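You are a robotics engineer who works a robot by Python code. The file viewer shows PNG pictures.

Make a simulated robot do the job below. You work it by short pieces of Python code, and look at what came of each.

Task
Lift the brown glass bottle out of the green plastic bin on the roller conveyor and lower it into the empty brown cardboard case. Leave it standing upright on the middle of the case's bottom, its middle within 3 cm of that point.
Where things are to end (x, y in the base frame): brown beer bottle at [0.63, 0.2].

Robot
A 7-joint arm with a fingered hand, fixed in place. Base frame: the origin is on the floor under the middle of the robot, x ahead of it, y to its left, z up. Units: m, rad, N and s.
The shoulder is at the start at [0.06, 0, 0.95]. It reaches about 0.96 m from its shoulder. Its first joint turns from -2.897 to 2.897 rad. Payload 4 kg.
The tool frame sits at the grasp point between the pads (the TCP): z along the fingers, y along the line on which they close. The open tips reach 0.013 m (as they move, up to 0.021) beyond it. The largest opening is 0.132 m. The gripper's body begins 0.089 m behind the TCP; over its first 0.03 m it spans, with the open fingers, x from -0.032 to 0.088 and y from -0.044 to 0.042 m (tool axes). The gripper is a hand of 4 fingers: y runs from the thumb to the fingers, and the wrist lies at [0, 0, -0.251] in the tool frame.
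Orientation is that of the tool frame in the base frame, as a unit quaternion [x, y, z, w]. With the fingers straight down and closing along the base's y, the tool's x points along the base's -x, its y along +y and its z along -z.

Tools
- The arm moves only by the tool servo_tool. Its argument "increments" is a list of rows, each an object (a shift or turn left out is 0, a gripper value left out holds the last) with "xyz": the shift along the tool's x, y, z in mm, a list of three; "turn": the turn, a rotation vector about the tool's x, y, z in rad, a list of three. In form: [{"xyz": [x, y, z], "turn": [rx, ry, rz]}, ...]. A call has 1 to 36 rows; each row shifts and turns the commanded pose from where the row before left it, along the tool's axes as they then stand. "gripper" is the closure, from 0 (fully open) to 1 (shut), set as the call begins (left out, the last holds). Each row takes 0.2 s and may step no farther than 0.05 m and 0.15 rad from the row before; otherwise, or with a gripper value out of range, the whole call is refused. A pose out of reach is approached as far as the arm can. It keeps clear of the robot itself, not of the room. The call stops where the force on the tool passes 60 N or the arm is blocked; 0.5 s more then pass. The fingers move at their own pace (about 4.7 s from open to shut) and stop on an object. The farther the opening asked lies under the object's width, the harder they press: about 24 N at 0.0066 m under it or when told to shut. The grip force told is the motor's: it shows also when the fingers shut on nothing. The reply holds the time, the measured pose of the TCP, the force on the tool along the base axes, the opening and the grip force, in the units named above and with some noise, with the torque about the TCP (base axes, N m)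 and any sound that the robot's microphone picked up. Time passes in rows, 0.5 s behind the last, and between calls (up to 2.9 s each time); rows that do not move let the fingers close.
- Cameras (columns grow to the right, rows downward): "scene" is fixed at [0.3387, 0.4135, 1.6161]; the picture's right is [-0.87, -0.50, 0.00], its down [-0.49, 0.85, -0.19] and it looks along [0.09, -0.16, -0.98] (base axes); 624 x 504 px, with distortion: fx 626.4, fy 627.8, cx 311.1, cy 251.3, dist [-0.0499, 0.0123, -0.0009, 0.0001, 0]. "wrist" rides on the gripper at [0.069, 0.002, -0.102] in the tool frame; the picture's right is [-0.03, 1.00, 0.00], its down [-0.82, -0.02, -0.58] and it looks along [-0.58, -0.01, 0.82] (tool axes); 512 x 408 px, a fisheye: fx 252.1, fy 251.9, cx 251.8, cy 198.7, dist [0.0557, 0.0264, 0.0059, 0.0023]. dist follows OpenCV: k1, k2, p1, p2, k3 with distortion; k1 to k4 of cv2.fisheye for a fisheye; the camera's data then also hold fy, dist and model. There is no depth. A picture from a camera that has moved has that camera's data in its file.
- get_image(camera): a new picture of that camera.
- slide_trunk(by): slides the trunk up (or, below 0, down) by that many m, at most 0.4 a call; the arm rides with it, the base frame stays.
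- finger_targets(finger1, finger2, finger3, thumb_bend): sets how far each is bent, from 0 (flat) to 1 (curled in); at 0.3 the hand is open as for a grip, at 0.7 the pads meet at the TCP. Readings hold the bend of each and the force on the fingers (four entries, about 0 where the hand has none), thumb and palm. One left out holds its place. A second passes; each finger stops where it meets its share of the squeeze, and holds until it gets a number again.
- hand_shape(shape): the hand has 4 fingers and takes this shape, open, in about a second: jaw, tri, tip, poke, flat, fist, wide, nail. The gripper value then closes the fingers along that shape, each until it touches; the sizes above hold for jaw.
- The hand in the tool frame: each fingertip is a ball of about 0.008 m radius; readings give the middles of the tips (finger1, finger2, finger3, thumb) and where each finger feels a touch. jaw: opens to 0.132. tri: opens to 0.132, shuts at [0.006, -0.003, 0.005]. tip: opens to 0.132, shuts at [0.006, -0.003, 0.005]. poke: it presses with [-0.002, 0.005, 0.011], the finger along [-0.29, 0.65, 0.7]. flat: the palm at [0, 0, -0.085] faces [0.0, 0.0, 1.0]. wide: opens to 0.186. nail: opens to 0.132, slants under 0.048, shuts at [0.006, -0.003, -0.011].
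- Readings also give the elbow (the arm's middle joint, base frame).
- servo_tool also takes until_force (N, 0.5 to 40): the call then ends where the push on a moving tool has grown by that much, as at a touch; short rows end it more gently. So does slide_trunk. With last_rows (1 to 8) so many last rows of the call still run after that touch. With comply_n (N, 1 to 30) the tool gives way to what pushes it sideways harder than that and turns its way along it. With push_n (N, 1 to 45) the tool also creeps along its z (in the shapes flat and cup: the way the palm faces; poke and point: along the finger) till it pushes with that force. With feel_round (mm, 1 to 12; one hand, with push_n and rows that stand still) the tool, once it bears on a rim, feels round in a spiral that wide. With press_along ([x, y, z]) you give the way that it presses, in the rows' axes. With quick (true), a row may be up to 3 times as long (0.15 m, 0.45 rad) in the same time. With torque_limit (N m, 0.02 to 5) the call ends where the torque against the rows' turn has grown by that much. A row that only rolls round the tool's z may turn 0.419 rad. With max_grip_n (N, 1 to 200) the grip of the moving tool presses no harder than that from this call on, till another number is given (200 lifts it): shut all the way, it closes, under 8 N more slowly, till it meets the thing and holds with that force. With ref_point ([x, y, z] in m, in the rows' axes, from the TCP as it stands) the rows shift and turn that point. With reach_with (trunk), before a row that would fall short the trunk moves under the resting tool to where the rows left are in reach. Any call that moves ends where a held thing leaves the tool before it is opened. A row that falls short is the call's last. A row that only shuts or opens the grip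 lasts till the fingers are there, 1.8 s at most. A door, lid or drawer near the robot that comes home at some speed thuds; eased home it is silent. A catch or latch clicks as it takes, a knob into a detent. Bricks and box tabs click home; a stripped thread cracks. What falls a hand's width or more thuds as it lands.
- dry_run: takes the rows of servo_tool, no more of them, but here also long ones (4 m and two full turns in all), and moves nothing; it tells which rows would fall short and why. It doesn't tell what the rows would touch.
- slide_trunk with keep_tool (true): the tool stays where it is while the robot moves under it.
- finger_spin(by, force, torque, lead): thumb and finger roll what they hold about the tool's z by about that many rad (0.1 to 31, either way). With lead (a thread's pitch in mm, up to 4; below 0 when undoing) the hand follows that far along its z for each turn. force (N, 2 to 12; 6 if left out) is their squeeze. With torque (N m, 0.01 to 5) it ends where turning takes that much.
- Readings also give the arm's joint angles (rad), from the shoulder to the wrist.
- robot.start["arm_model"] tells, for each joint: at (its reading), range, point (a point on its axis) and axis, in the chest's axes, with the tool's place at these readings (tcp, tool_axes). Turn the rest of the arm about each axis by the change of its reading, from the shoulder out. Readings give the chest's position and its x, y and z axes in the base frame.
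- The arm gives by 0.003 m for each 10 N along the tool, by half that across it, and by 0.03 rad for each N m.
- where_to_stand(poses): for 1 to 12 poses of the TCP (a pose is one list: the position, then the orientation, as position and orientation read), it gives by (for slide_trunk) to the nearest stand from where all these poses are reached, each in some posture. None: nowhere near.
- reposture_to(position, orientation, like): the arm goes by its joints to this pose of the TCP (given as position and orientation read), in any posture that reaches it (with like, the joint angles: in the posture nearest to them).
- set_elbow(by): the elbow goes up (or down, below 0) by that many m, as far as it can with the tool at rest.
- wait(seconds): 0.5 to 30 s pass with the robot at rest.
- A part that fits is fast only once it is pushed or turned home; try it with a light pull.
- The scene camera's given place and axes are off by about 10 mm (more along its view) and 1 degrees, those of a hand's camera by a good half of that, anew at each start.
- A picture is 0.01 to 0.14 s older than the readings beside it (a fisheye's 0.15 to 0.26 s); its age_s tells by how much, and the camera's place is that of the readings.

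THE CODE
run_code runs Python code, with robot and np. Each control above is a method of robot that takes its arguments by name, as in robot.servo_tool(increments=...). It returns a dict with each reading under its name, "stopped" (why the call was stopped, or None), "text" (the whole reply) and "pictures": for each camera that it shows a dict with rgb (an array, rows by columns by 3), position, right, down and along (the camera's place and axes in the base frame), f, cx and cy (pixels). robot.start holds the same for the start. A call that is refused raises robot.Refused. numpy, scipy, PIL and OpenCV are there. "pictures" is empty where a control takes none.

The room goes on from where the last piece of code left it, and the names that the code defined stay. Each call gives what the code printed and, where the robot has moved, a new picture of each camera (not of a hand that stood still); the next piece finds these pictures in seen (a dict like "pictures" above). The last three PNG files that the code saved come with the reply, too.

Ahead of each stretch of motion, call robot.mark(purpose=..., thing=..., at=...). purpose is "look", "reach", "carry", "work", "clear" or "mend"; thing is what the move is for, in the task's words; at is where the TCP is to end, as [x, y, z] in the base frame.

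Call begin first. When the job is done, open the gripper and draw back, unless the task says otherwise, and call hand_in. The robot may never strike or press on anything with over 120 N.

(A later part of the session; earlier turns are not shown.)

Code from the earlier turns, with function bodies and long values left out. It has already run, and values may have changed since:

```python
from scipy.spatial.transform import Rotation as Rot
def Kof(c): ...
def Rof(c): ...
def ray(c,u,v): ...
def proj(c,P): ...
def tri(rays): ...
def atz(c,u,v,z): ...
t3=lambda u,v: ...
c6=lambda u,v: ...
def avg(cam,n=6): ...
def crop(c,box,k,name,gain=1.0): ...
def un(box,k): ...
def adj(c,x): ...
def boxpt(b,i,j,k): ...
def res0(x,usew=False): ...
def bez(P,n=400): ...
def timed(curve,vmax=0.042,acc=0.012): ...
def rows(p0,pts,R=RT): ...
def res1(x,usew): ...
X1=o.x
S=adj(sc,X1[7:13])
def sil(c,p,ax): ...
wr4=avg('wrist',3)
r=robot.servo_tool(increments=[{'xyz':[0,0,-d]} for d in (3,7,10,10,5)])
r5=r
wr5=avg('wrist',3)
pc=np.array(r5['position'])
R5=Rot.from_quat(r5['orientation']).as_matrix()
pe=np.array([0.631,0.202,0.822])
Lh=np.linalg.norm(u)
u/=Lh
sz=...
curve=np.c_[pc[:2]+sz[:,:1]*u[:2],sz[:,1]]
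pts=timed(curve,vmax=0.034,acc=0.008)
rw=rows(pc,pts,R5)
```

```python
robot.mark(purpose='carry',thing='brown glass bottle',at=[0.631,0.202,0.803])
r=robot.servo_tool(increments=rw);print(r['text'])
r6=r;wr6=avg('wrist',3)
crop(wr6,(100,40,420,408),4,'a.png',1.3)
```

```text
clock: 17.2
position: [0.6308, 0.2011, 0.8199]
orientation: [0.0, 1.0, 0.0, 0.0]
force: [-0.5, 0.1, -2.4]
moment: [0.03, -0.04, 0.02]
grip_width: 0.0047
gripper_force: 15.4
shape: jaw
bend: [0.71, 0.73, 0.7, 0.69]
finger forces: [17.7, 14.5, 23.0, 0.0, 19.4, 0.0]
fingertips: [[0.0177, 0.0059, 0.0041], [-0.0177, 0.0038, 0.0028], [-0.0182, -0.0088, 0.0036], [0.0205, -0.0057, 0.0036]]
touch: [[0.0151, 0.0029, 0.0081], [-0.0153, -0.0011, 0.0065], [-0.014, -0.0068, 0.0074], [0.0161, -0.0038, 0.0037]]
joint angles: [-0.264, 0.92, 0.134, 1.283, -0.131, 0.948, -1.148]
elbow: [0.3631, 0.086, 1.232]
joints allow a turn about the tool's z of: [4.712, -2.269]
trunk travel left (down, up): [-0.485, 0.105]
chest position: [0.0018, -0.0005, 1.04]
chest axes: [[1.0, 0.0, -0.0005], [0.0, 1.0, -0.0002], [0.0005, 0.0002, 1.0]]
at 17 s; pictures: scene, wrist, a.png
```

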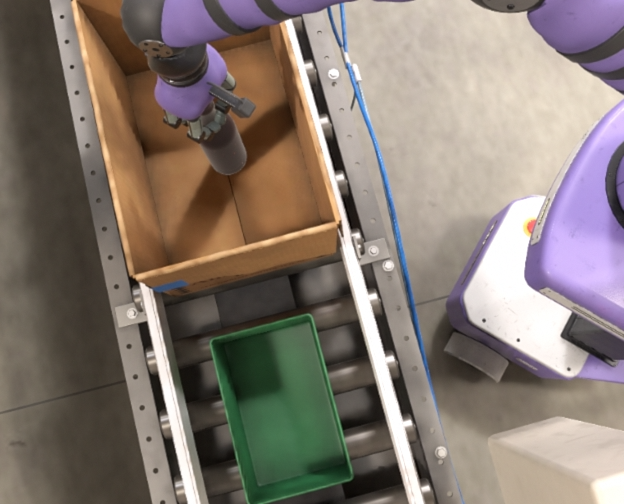

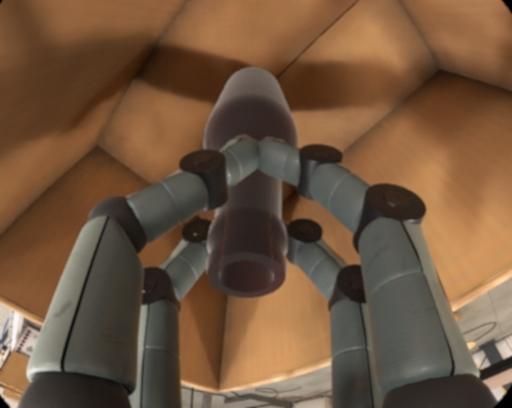

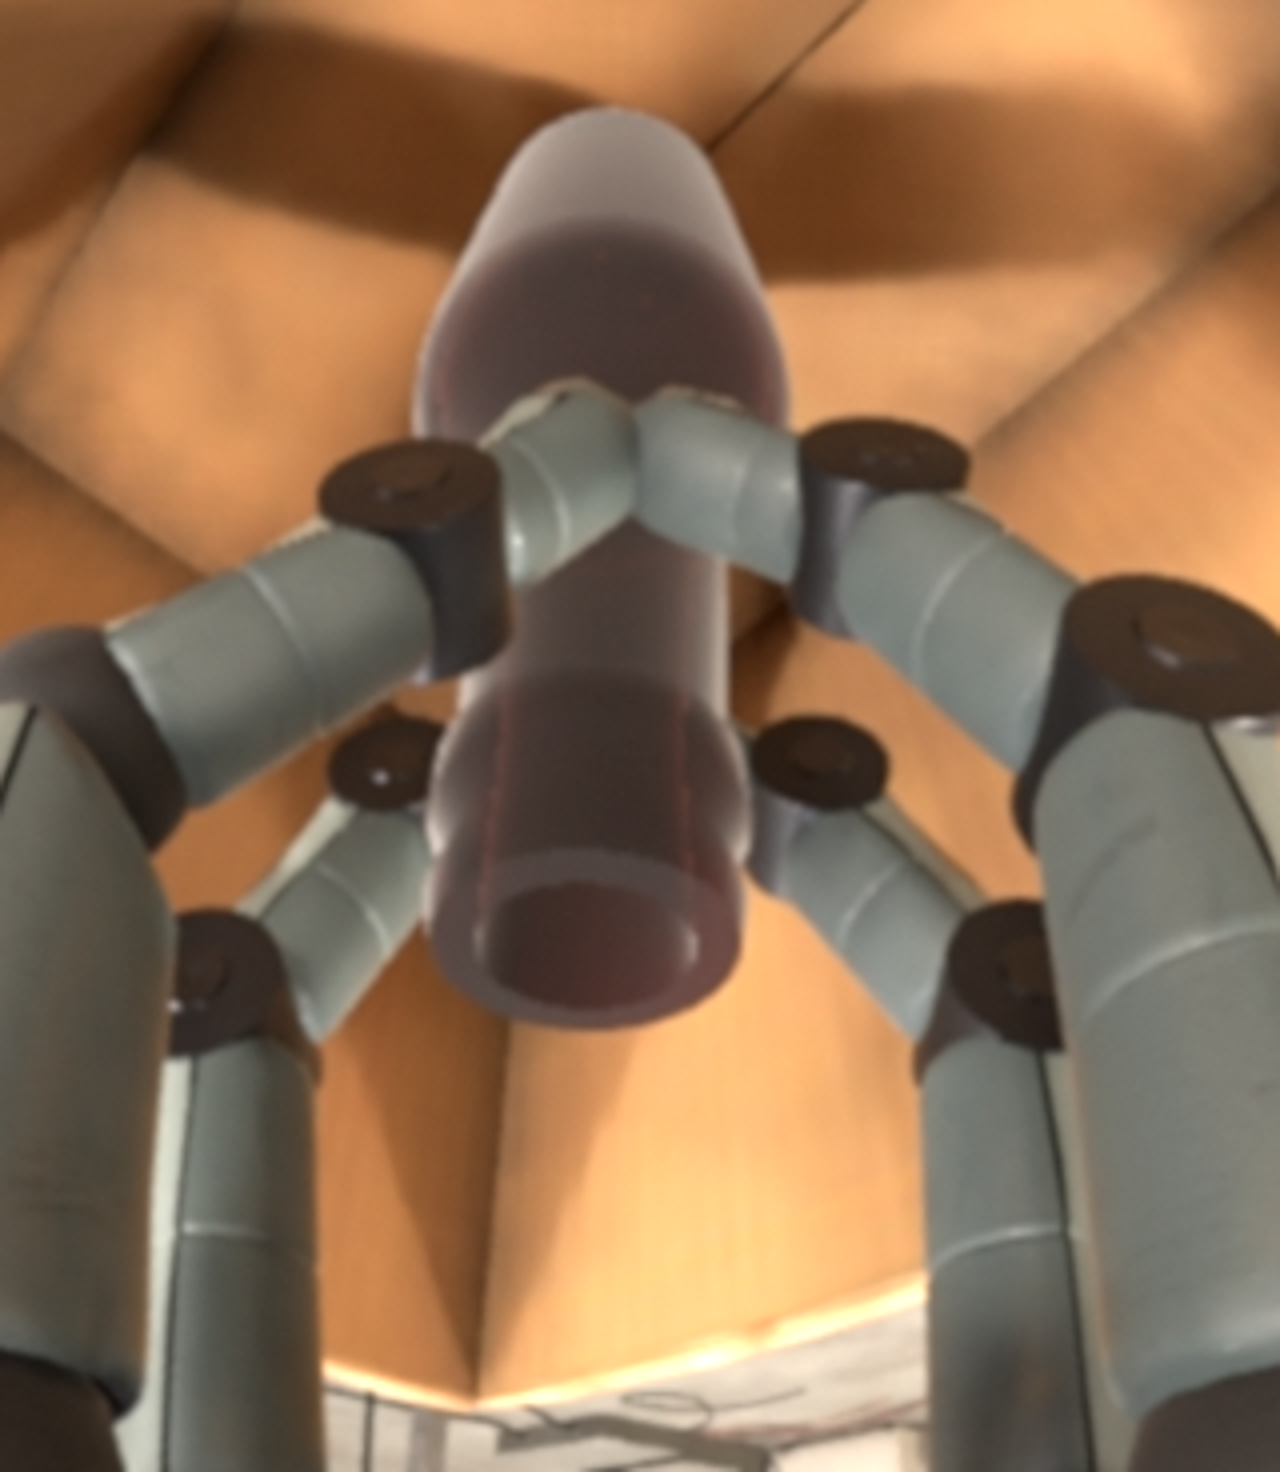

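```python
robot.mark(purpose='carry',thing='brown glass bottle',at=[0.631,0.201,0.802])
r=robot.servo_tool(increments=[{'xyz':[0,0,3],'turn':[-0.003,-0.009,0]}]*3+[{'xyz':[0,0,1.5]}]*14,until_force=2.5);print(r['text'])
r7=r
```

```text
clock: 19.9
position: [0.6316, 0.2021, 0.8034]
orientation: [0.0, 1.0, 0.002, 0.013]
force: [-0.4, -0.5, -2.0]
moment: [-0.01, 0.0, 0.0]
grip_width: 0.0047
gripper_force: 15.4
shape: jaw
bend: [0.71, 0.73, 0.7, 0.69]
finger forces: [18.6, 14.7, 23.7, 0.1, 19.4, 0.1]
fingertips: [[0.0177, 0.0059, 0.0041], [-0.0177, 0.0038, 0.0028], [-0.0182, -0.0088, 0.0036], [0.0196, -0.0051, 0.0018]]
touch: [[0.015, 0.0034, 0.0081], [-0.0149, -0.0016, 0.0061], [-0.014, -0.0076, 0.0075], [0.0157, -0.0036, 0.0046]]
joint angles: [-0.265, 0.929, 0.129, 1.323, -0.14, 0.869, -1.14]
elbow: [0.3653, 0.0897, 1.2326]
joints allow a turn about the tool's z of: [4.887, -2.269]
trunk travel left (down, up): [-0.485, 0.105]
chest position: [0.0017, -0.0006, 1.0399]
chest axes: [[1.0, 0.0, -0.0003], [0.0, 1.0, -0.0001], [0.0003, 0.0001, 1.0]]
stopped in row 11: the force on the tool changed by as much as was asked; the commanded pose now lies on the row's line, as far along as the tool got
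at 20 s; pictures: scene, wrist
```

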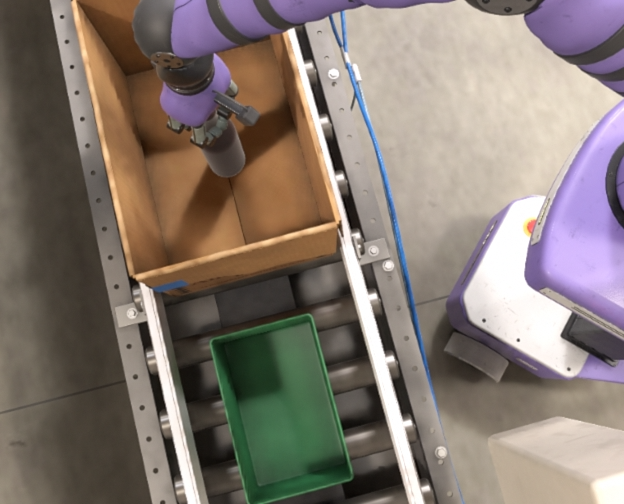

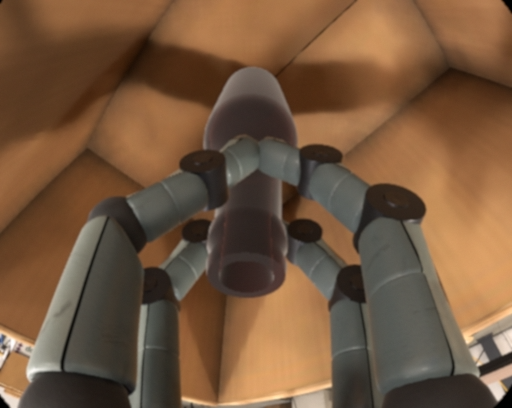

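```python
robot.mark(purpose='clear',thing='brown glass bottle',at=[0.631,0.202,0.96])
r=robot.servo_tool(increments=[{'xyz':[0,0,0.7]}]+[{'xyz':[0,0,0]}]*8,gripper=0.52);print(r['text'])
r8=r
```

```text
clock: 22.6
position: [0.6316, 0.2005, 0.8018]
orientation: [0.0, 1.0, 0.002, 0.013]
force: [-0.2, 0.4, -0.2]
mean force: [-0.01, -0.21, 0.0]
moment: [-0.02, 0.02, 0.0]
grip_width: 0.0636
gripper_force: 0.0
shape: jaw
bend: [0.51, 0.51, 0.51, 0.51]
finger forces: [0.0, 0.0, 0.0, 0.1, 0.0, 0.0]
fingertips: [[0.0183, 0.0392, 0.0054], [-0.0182, 0.0397, 0.0041], [-0.0175, -0.0403, 0.0042], [0.0178, -0.0389, 0.0051]]
joint angles: [-0.267, 0.932, 0.129, 1.321, -0.141, 0.869, -1.138]
elbow: [0.3686, 0.0898, 1.2309]
joints allow a turn about the tool's z of: [4.887, -2.269]
trunk travel left (down, up): [-0.485, 0.105]
chest position: [0.0016, -0.0006, 1.04]
chest axes: [[1.0, 0.0, -0.0002], [0.0, 1.0, -0.0001], [0.0002, 0.0001, 1.0]]
at 23 s; pictures: scene, wrist
```

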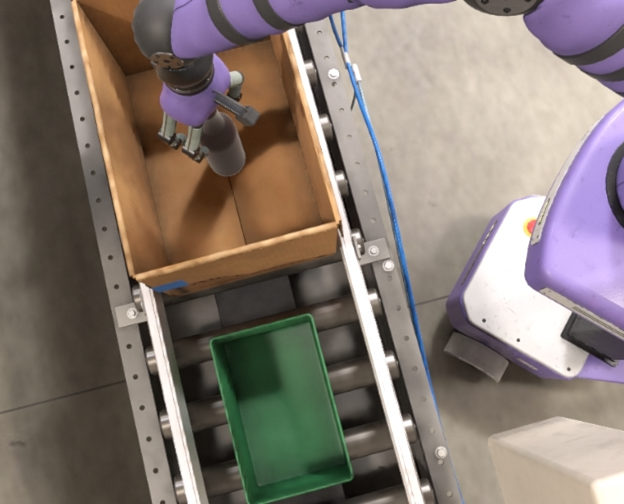

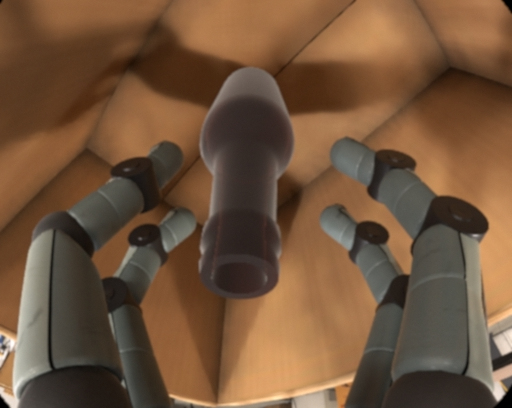

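```python
pd=np.array(r8['position']);R8=Rot.from_quat(r8['orientation']).as_matrix()
pf=np.array([pd[0],pd[1],0.99])
robot.mark(purpose='clear',thing='brown glass bottle',at=pf.tolist())
r=robot.servo_tool(increments=rows(pd,timed(bez([pd,pf]),vmax=0.032,acc=0.009),R8),gripper=0.0);print(r['text'])
sc9=avg('scene',4);wr9=avg('wrist',4)
crop(sc9,(110,40,330,260),6,'a.png',1.4)
crop(wr9,(200,20,320,140),10,'b.png',1.4)
```

```text
clock: 24.9
position: [0.6304, 0.2, 0.9913]
orientation: [0.0, 1.0, 0.002, 0.013]
force: [-1.1, 0.4, -0.3]
moment: [0.02, 0.01, 0.01]
grip_width: 0.131
gripper_force: 0.0
shape: jaw
bend: [0.3, 0.3, 0.3, 0.3]
finger forces: [0.0, 0.0, 0.0, 0.0, 0.0, 0.1]
fingertips: [[0.0173, 0.0752, 0.0051], [-0.0178, 0.0739, 0.0049], [-0.0175, -0.0738, 0.0052], [0.0178, -0.0734, 0.005]]
joint angles: [-0.251, 0.712, 0.166, 1.14, -0.119, 1.271, -1.161]
elbow: [0.3197, 0.0721, 1.2936]
joints allow a turn about the tool's z of: [4.712, -2.094]
trunk travel left (down, up): [-0.485, 0.105]
chest position: [0.0016, -0.0006, 1.04]
chest axes: [[1.0, 0.0, -0.0002], [0.0, 1.0, -0.0001], [0.0002, 0.0001, 1.0]]
at 25 s; pictures: scene, wrist, a.png, b.png
```

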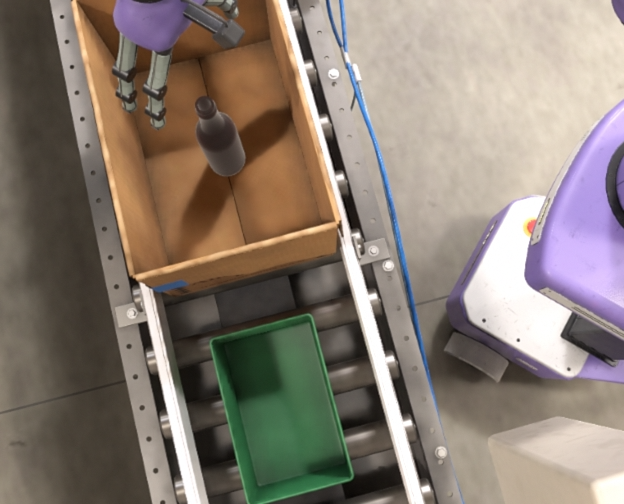

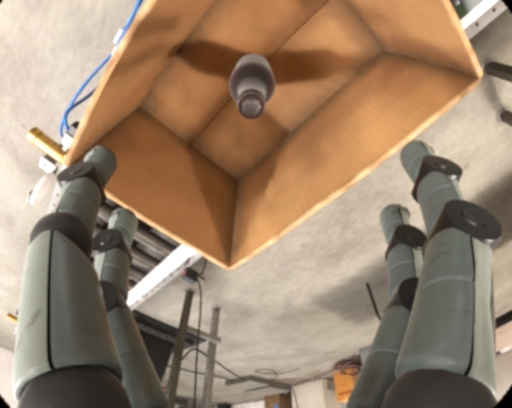

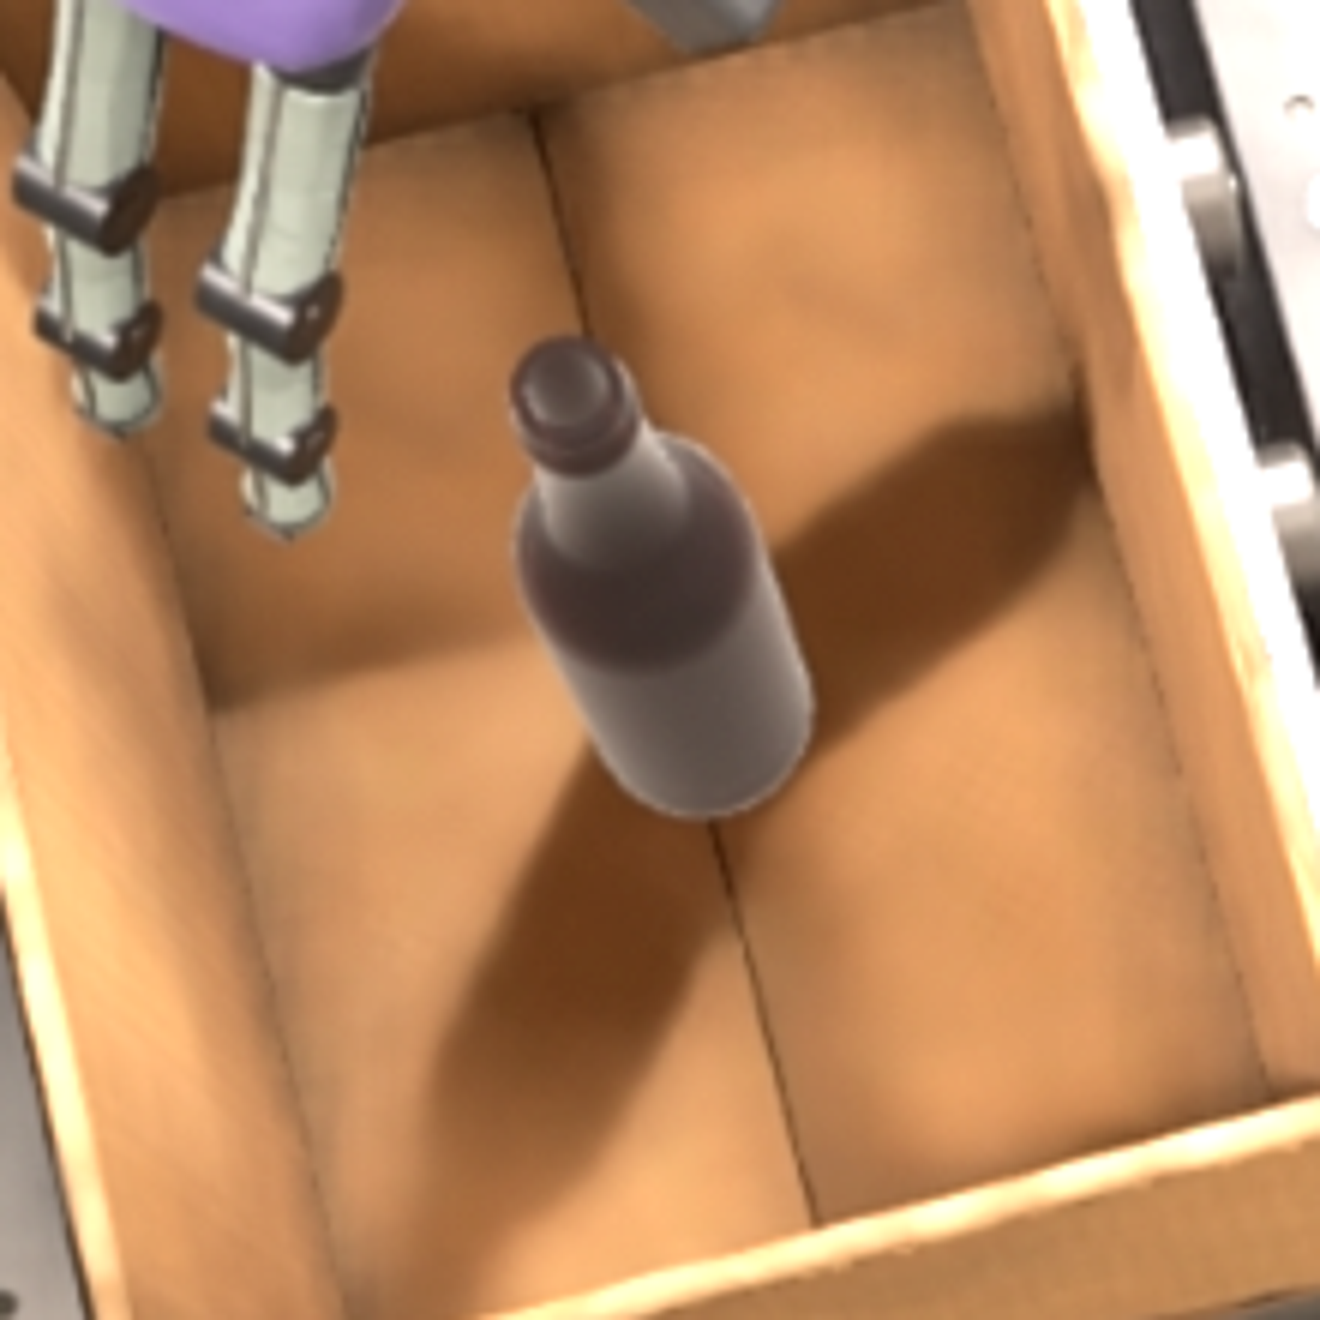

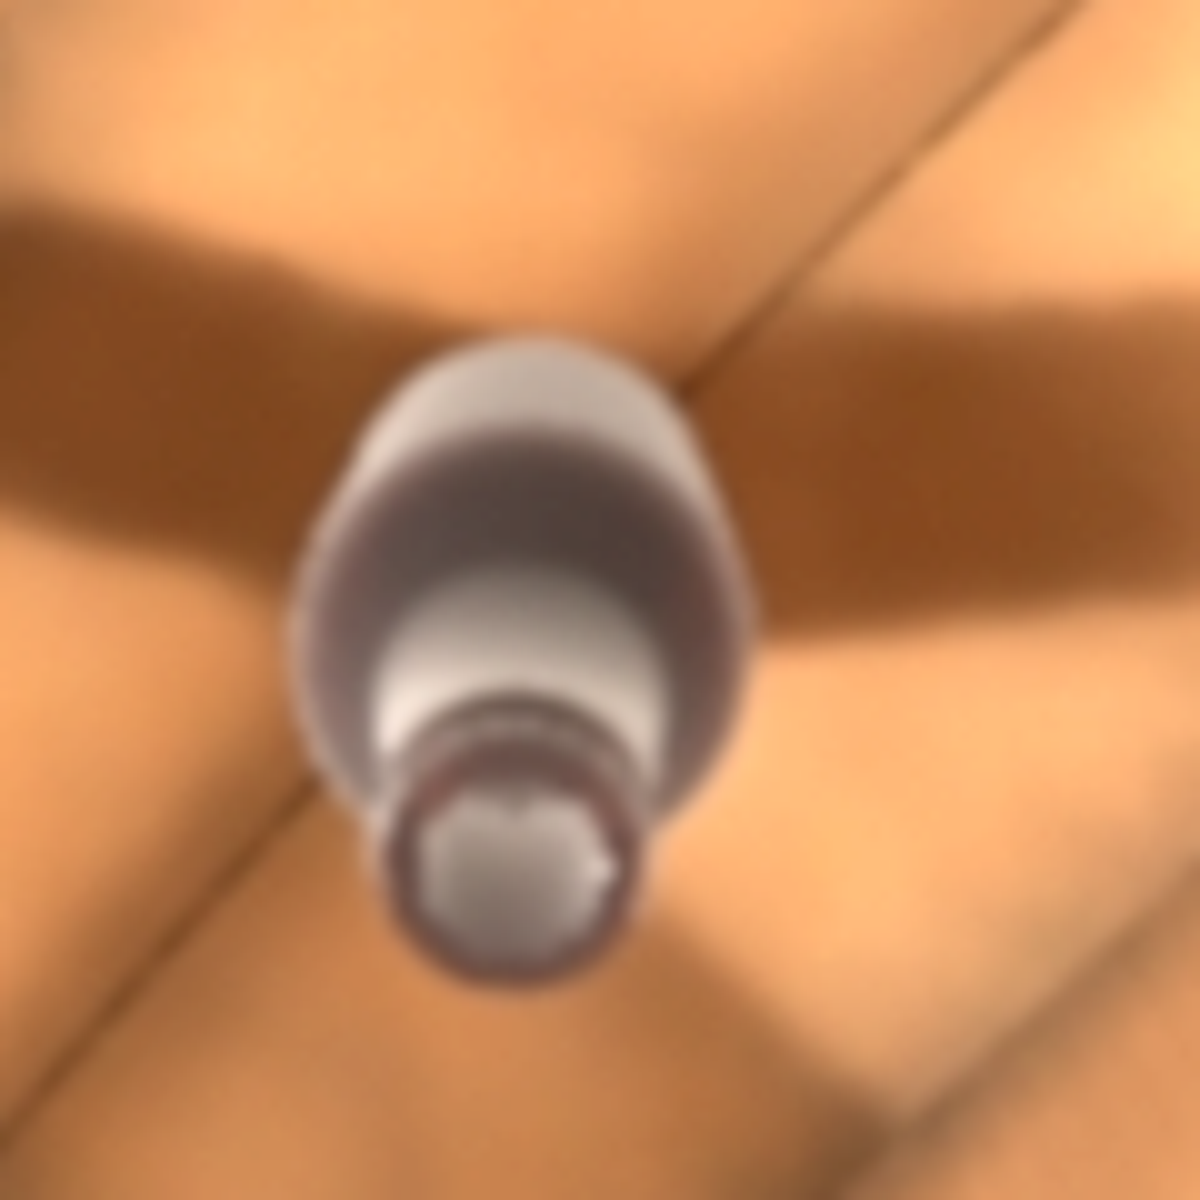

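```python
J=un((110,40),6);Kk=un((200,20),10)
print('mouth',tri([ray(S,*J(567,390)),ray(adj(wr9,X1[13:19]),*Kk(513,872))]))
print('base',atz(S,*J(705,712),0.621),'case middle',X1[:2])
```

```text
mouth (array([0.6321, 0.1959, 0.842 ]), [np.float64(0.0004819376244704961), np.float64(0.00048193762447021685)])
base [0.6309 0.1961 0.621 ] case middle [0.6325 0.2023]
at 25 s; pictures: none, as the robot has not moved
```

Request:
hand_in()

```text
Handed in.
```

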